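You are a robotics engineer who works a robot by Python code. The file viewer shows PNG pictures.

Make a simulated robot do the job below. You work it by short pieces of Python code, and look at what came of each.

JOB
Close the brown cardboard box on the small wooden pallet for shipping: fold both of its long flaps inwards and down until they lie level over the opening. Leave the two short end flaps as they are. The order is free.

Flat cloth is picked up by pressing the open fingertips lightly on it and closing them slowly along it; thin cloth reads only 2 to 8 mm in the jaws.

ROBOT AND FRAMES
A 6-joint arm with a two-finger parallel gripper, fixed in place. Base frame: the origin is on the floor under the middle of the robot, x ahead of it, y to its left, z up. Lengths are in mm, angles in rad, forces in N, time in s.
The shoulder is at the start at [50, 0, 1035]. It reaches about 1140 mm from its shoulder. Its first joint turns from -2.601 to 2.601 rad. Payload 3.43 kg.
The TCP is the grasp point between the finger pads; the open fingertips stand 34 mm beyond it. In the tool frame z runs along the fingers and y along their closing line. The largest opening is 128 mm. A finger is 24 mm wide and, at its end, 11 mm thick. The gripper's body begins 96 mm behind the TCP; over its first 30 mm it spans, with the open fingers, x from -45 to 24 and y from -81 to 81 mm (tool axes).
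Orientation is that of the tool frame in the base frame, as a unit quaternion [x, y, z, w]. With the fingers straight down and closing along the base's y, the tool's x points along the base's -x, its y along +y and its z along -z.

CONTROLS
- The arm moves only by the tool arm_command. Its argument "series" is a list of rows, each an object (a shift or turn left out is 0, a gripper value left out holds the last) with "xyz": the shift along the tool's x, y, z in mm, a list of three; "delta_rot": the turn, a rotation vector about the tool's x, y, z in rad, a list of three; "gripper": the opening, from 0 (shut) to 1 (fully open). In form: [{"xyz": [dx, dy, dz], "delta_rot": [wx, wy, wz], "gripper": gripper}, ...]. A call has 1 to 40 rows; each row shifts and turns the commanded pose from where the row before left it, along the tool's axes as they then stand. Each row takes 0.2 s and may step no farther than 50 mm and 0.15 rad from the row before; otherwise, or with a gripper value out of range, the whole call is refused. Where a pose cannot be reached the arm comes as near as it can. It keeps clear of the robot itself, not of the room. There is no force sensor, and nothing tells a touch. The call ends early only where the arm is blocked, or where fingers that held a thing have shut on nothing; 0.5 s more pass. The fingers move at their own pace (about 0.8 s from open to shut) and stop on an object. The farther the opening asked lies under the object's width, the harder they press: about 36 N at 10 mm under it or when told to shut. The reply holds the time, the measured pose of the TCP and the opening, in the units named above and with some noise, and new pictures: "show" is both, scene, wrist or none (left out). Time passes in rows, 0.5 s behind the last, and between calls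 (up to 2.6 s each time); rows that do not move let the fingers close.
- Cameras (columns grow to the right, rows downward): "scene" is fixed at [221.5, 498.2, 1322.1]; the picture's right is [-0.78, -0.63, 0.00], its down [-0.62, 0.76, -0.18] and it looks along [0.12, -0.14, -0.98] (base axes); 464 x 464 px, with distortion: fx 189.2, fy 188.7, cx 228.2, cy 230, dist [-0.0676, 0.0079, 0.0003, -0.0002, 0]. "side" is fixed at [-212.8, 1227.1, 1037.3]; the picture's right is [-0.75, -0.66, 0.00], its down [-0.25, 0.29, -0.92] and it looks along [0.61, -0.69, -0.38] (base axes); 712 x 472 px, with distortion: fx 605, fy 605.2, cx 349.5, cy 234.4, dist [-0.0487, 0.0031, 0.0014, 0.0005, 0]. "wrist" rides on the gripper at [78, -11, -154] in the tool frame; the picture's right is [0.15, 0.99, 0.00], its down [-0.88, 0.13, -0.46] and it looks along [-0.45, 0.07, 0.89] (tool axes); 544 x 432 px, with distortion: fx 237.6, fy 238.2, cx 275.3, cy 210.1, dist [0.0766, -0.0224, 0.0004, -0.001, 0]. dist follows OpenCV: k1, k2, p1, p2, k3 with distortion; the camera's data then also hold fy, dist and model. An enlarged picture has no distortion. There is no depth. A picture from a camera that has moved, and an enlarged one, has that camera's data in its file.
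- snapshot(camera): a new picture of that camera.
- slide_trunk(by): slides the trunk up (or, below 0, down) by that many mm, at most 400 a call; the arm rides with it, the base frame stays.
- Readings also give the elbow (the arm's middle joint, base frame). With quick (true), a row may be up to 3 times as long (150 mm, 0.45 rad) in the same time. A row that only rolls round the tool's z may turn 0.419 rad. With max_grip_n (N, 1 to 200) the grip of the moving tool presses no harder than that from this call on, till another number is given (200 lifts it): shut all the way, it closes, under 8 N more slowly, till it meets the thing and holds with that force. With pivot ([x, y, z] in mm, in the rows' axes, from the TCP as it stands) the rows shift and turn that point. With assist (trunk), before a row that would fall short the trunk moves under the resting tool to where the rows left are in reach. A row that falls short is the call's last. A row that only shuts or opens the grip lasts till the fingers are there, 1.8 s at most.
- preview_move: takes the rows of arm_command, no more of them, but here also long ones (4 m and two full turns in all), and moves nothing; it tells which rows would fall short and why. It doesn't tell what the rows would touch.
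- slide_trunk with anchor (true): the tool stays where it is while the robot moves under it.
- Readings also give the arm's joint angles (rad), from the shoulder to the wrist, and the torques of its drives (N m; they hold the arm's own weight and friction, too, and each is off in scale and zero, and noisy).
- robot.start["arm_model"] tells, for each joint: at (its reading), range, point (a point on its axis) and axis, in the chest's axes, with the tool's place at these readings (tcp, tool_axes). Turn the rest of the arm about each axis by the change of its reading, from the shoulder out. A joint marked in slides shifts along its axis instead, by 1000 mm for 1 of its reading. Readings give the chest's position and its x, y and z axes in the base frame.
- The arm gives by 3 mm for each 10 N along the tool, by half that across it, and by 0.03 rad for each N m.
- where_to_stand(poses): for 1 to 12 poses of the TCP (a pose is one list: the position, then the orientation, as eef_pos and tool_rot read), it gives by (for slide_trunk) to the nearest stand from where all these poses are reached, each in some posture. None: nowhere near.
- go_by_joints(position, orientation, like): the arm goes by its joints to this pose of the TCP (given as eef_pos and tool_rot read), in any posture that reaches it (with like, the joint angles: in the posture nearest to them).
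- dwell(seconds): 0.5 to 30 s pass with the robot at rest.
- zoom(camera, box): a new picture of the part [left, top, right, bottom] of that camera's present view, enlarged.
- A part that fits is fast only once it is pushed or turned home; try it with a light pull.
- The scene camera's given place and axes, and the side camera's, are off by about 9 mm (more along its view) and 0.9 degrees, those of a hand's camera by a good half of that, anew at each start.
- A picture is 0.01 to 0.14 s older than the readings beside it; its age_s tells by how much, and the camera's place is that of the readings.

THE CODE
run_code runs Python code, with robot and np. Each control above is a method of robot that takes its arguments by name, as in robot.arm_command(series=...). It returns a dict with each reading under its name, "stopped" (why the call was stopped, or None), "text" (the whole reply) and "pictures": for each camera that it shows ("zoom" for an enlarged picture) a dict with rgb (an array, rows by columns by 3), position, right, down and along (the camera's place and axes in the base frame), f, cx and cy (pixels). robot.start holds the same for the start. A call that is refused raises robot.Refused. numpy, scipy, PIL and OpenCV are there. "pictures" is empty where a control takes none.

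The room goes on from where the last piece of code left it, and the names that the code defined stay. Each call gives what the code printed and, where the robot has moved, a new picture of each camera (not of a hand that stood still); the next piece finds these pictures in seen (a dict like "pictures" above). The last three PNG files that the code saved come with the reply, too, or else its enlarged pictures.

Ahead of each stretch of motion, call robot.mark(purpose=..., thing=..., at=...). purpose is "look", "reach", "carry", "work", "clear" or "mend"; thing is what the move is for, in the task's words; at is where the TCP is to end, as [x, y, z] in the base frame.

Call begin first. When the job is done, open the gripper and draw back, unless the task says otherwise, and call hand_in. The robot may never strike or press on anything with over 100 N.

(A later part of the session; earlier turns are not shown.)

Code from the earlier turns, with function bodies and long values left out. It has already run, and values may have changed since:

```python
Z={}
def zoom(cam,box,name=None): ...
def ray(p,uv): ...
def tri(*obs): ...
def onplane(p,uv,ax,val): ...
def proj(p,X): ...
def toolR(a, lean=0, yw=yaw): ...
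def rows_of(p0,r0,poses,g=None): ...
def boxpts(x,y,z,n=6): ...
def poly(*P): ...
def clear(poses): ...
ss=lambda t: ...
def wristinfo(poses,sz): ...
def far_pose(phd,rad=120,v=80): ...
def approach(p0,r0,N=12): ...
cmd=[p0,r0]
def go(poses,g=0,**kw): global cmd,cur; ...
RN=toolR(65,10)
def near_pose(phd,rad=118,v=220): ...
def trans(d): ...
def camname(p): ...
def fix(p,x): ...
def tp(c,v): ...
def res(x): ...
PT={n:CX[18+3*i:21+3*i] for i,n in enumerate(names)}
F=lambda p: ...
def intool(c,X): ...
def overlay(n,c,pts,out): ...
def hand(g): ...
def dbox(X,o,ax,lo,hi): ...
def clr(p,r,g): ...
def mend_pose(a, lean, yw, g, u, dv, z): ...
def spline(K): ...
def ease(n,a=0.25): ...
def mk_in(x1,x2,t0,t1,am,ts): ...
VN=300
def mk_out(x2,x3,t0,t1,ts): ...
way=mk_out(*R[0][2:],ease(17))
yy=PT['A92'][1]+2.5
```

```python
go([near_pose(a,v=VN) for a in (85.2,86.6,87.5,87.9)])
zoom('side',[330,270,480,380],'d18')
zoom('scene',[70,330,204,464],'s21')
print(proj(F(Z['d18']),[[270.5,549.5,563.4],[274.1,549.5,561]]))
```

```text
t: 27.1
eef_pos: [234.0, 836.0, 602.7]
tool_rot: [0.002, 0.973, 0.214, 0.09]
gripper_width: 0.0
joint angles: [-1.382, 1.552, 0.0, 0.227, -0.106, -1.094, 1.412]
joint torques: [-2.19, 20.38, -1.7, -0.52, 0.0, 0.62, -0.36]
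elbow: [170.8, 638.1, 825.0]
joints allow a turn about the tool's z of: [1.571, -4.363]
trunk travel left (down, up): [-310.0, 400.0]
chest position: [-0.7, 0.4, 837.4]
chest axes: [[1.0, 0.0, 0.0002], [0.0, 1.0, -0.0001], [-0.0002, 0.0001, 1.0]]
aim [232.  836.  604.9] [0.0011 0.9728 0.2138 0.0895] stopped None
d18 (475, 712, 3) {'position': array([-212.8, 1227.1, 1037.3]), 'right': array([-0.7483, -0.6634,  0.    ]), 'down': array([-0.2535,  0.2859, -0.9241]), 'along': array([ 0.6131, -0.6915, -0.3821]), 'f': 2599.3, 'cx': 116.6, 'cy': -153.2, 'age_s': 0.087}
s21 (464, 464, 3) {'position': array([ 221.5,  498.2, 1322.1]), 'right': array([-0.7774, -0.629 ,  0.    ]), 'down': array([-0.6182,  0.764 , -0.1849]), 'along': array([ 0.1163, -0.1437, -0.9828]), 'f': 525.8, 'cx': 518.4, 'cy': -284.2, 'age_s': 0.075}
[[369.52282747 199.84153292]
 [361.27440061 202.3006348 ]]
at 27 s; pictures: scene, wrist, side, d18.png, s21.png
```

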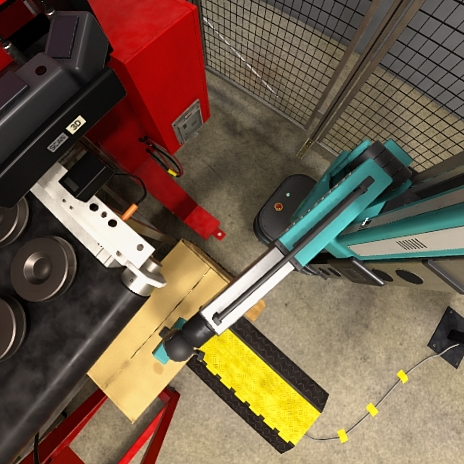

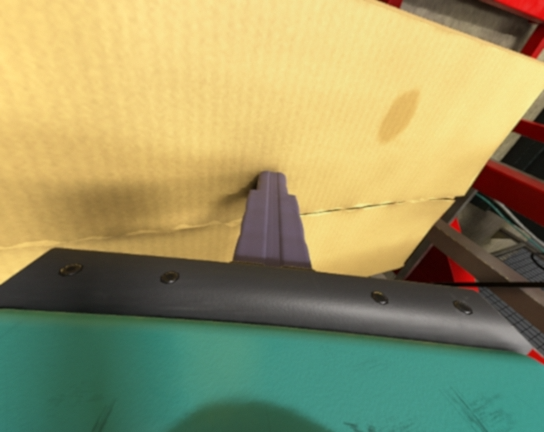

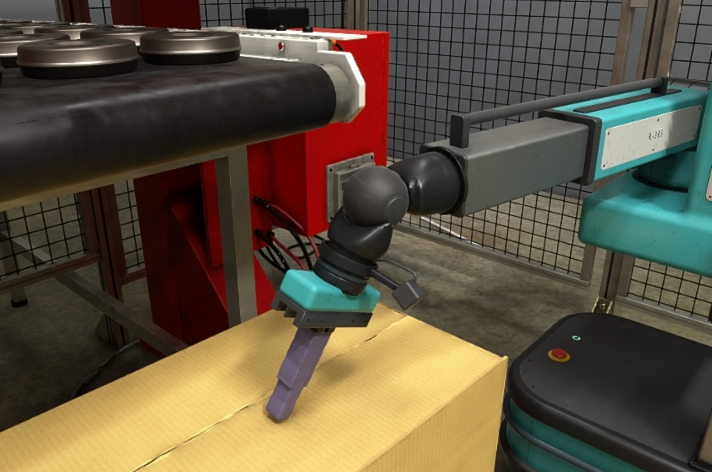

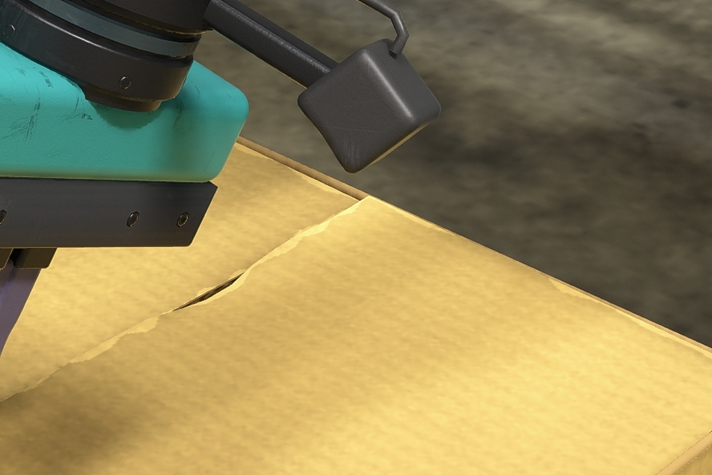

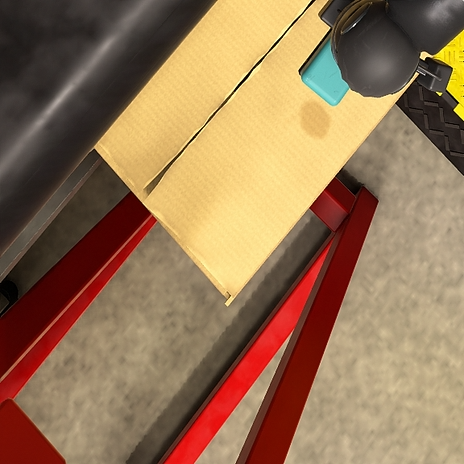

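```python
pe=cmd[0]+np.array([-90,-60,160.])
way=[(cmd[0]+(pe-cmd[0])*t,RN) for t in ease(8,0.35)]
print(clear(way),wristinfo(way,837))
rows=rows_of(*cmd,way,0)
for i,row in enumerate(rows): row['gripper']=0 if i<3 else 1
robot.mark(purpose='clear',thing='cardboard box',at=pe.round().tolist())
cur=robot.arm_command(series=rows);cmd=list(way[-1]);print(cur['text'])
zoom('side',[320,265,520,385],'d19')
zoom('scene',[70,215,290,464],'s22')
print(proj(F(Z['d19']),[[270.5,549.5,563.4],[274.1,549.5,561]]))
```

```text
{'cable': (266, 'wrist', 1), 'plate': (169, 'wrist', 2), 'cheek': (99, 'wrist', 0), 'knob': (128, 'wrist', 0), 'roller': (84, 'wrist', 0), 'leg': (328, 'body', 0), 'nflap': (0, 'cam', 0)} [(744, -1, 63), (736, 1, 65), (725, 3, 67), (713, 5, 70), (703, 8, 72), (696, 10, 75), (692, 12, 76), (691, 12, 77)]
t: 29.0
eef_pos: [143.3, 776.8, 764.2]
tool_rot: [0.002, 0.973, 0.215, 0.089]
gripper_width: 127.8
joint angles: [-1.497, 1.784, 0.0, 0.171, -0.148, -1.335, 1.503]
joint torques: [-2.11, 18.53, -1.92, 6.17, -0.15, 0.53, -0.28]
elbow: [91.8, 573.1, 965.0]
joints allow a turn about the tool's z of: [1.396, -4.363]
trunk travel left (down, up): [-310.0, 400.0]
chest position: [-0.7, 0.3, 837.4]
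chest axes: [[1.0, 0.0, 0.0003], [0.0, 1.0, 0.0], [-0.0003, 0.0, 1.0]]
d19 (475, 712, 3) {'position': array([-212.8, 1227.1, 1037.3]), 'right': array([-0.7483, -0.6634,  0.    ]), 'down': array([-0.2535,  0.2859, -0.9241]), 'along': array([ 0.6131, -0.6915, -0.3821]), 'f': 2141.7, 'cx': 104.8, 'cy': -84.7, 'age_s': 0.117}
s22 (464, 464, 3) {'position': array([ 221.5,  498.2, 1322.1]), 'right': array([-0.7774, -0.629 ,  0.    ]), 'down': array([-0.6182,  0.764 , -0.1849]), 'along': array([ 0.1163, -0.1437, -0.9828]), 'f': 308.0, 'cx': 323.4, 'cy': 25.7, 'age_s': 0.105}
[[313.19642196 206.18948988]
 [306.40010918 208.21567327]]
at 29 s; pictures: scene, wrist, side, d19.png, s22.png
```

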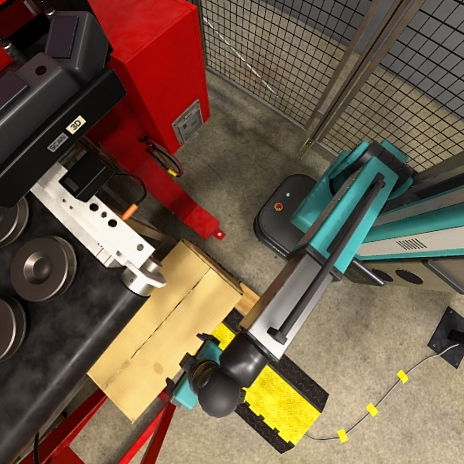

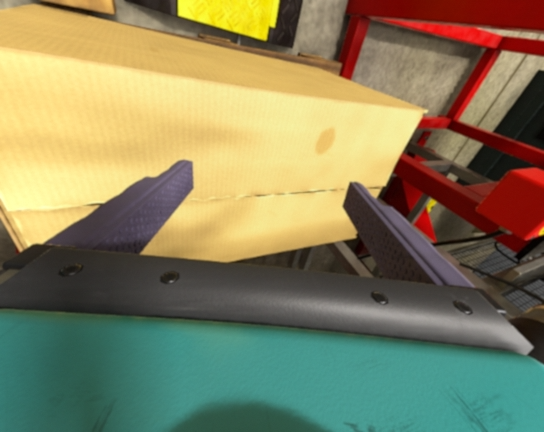

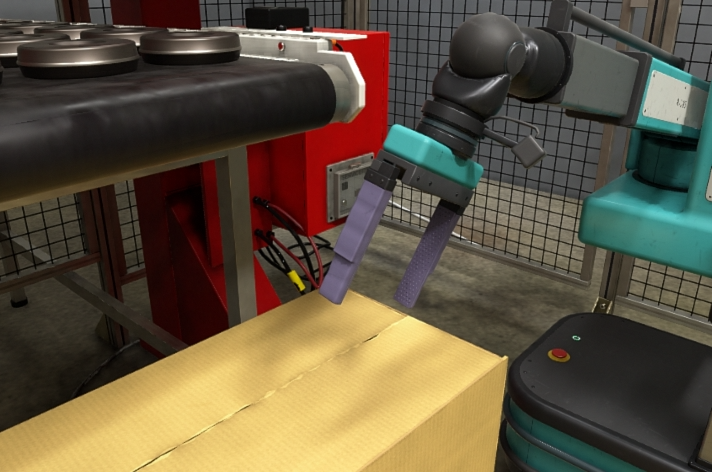

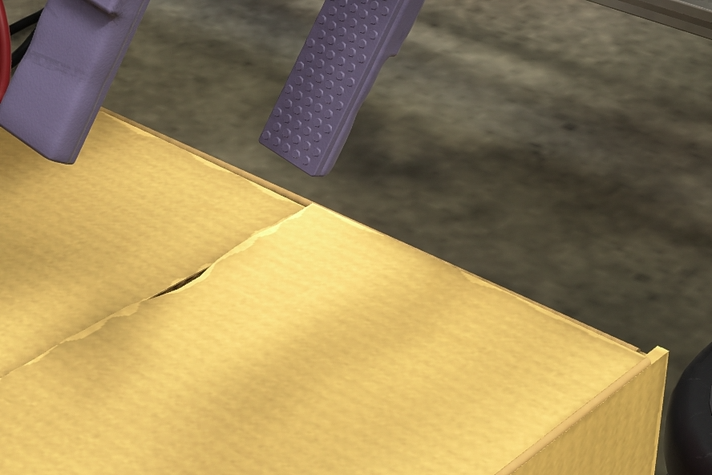

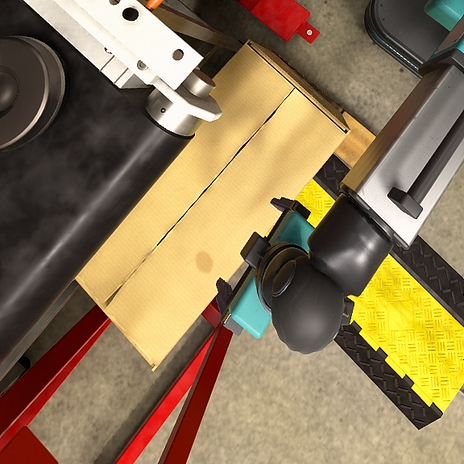

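Request:
hand_in()

```text
Handed in.
```

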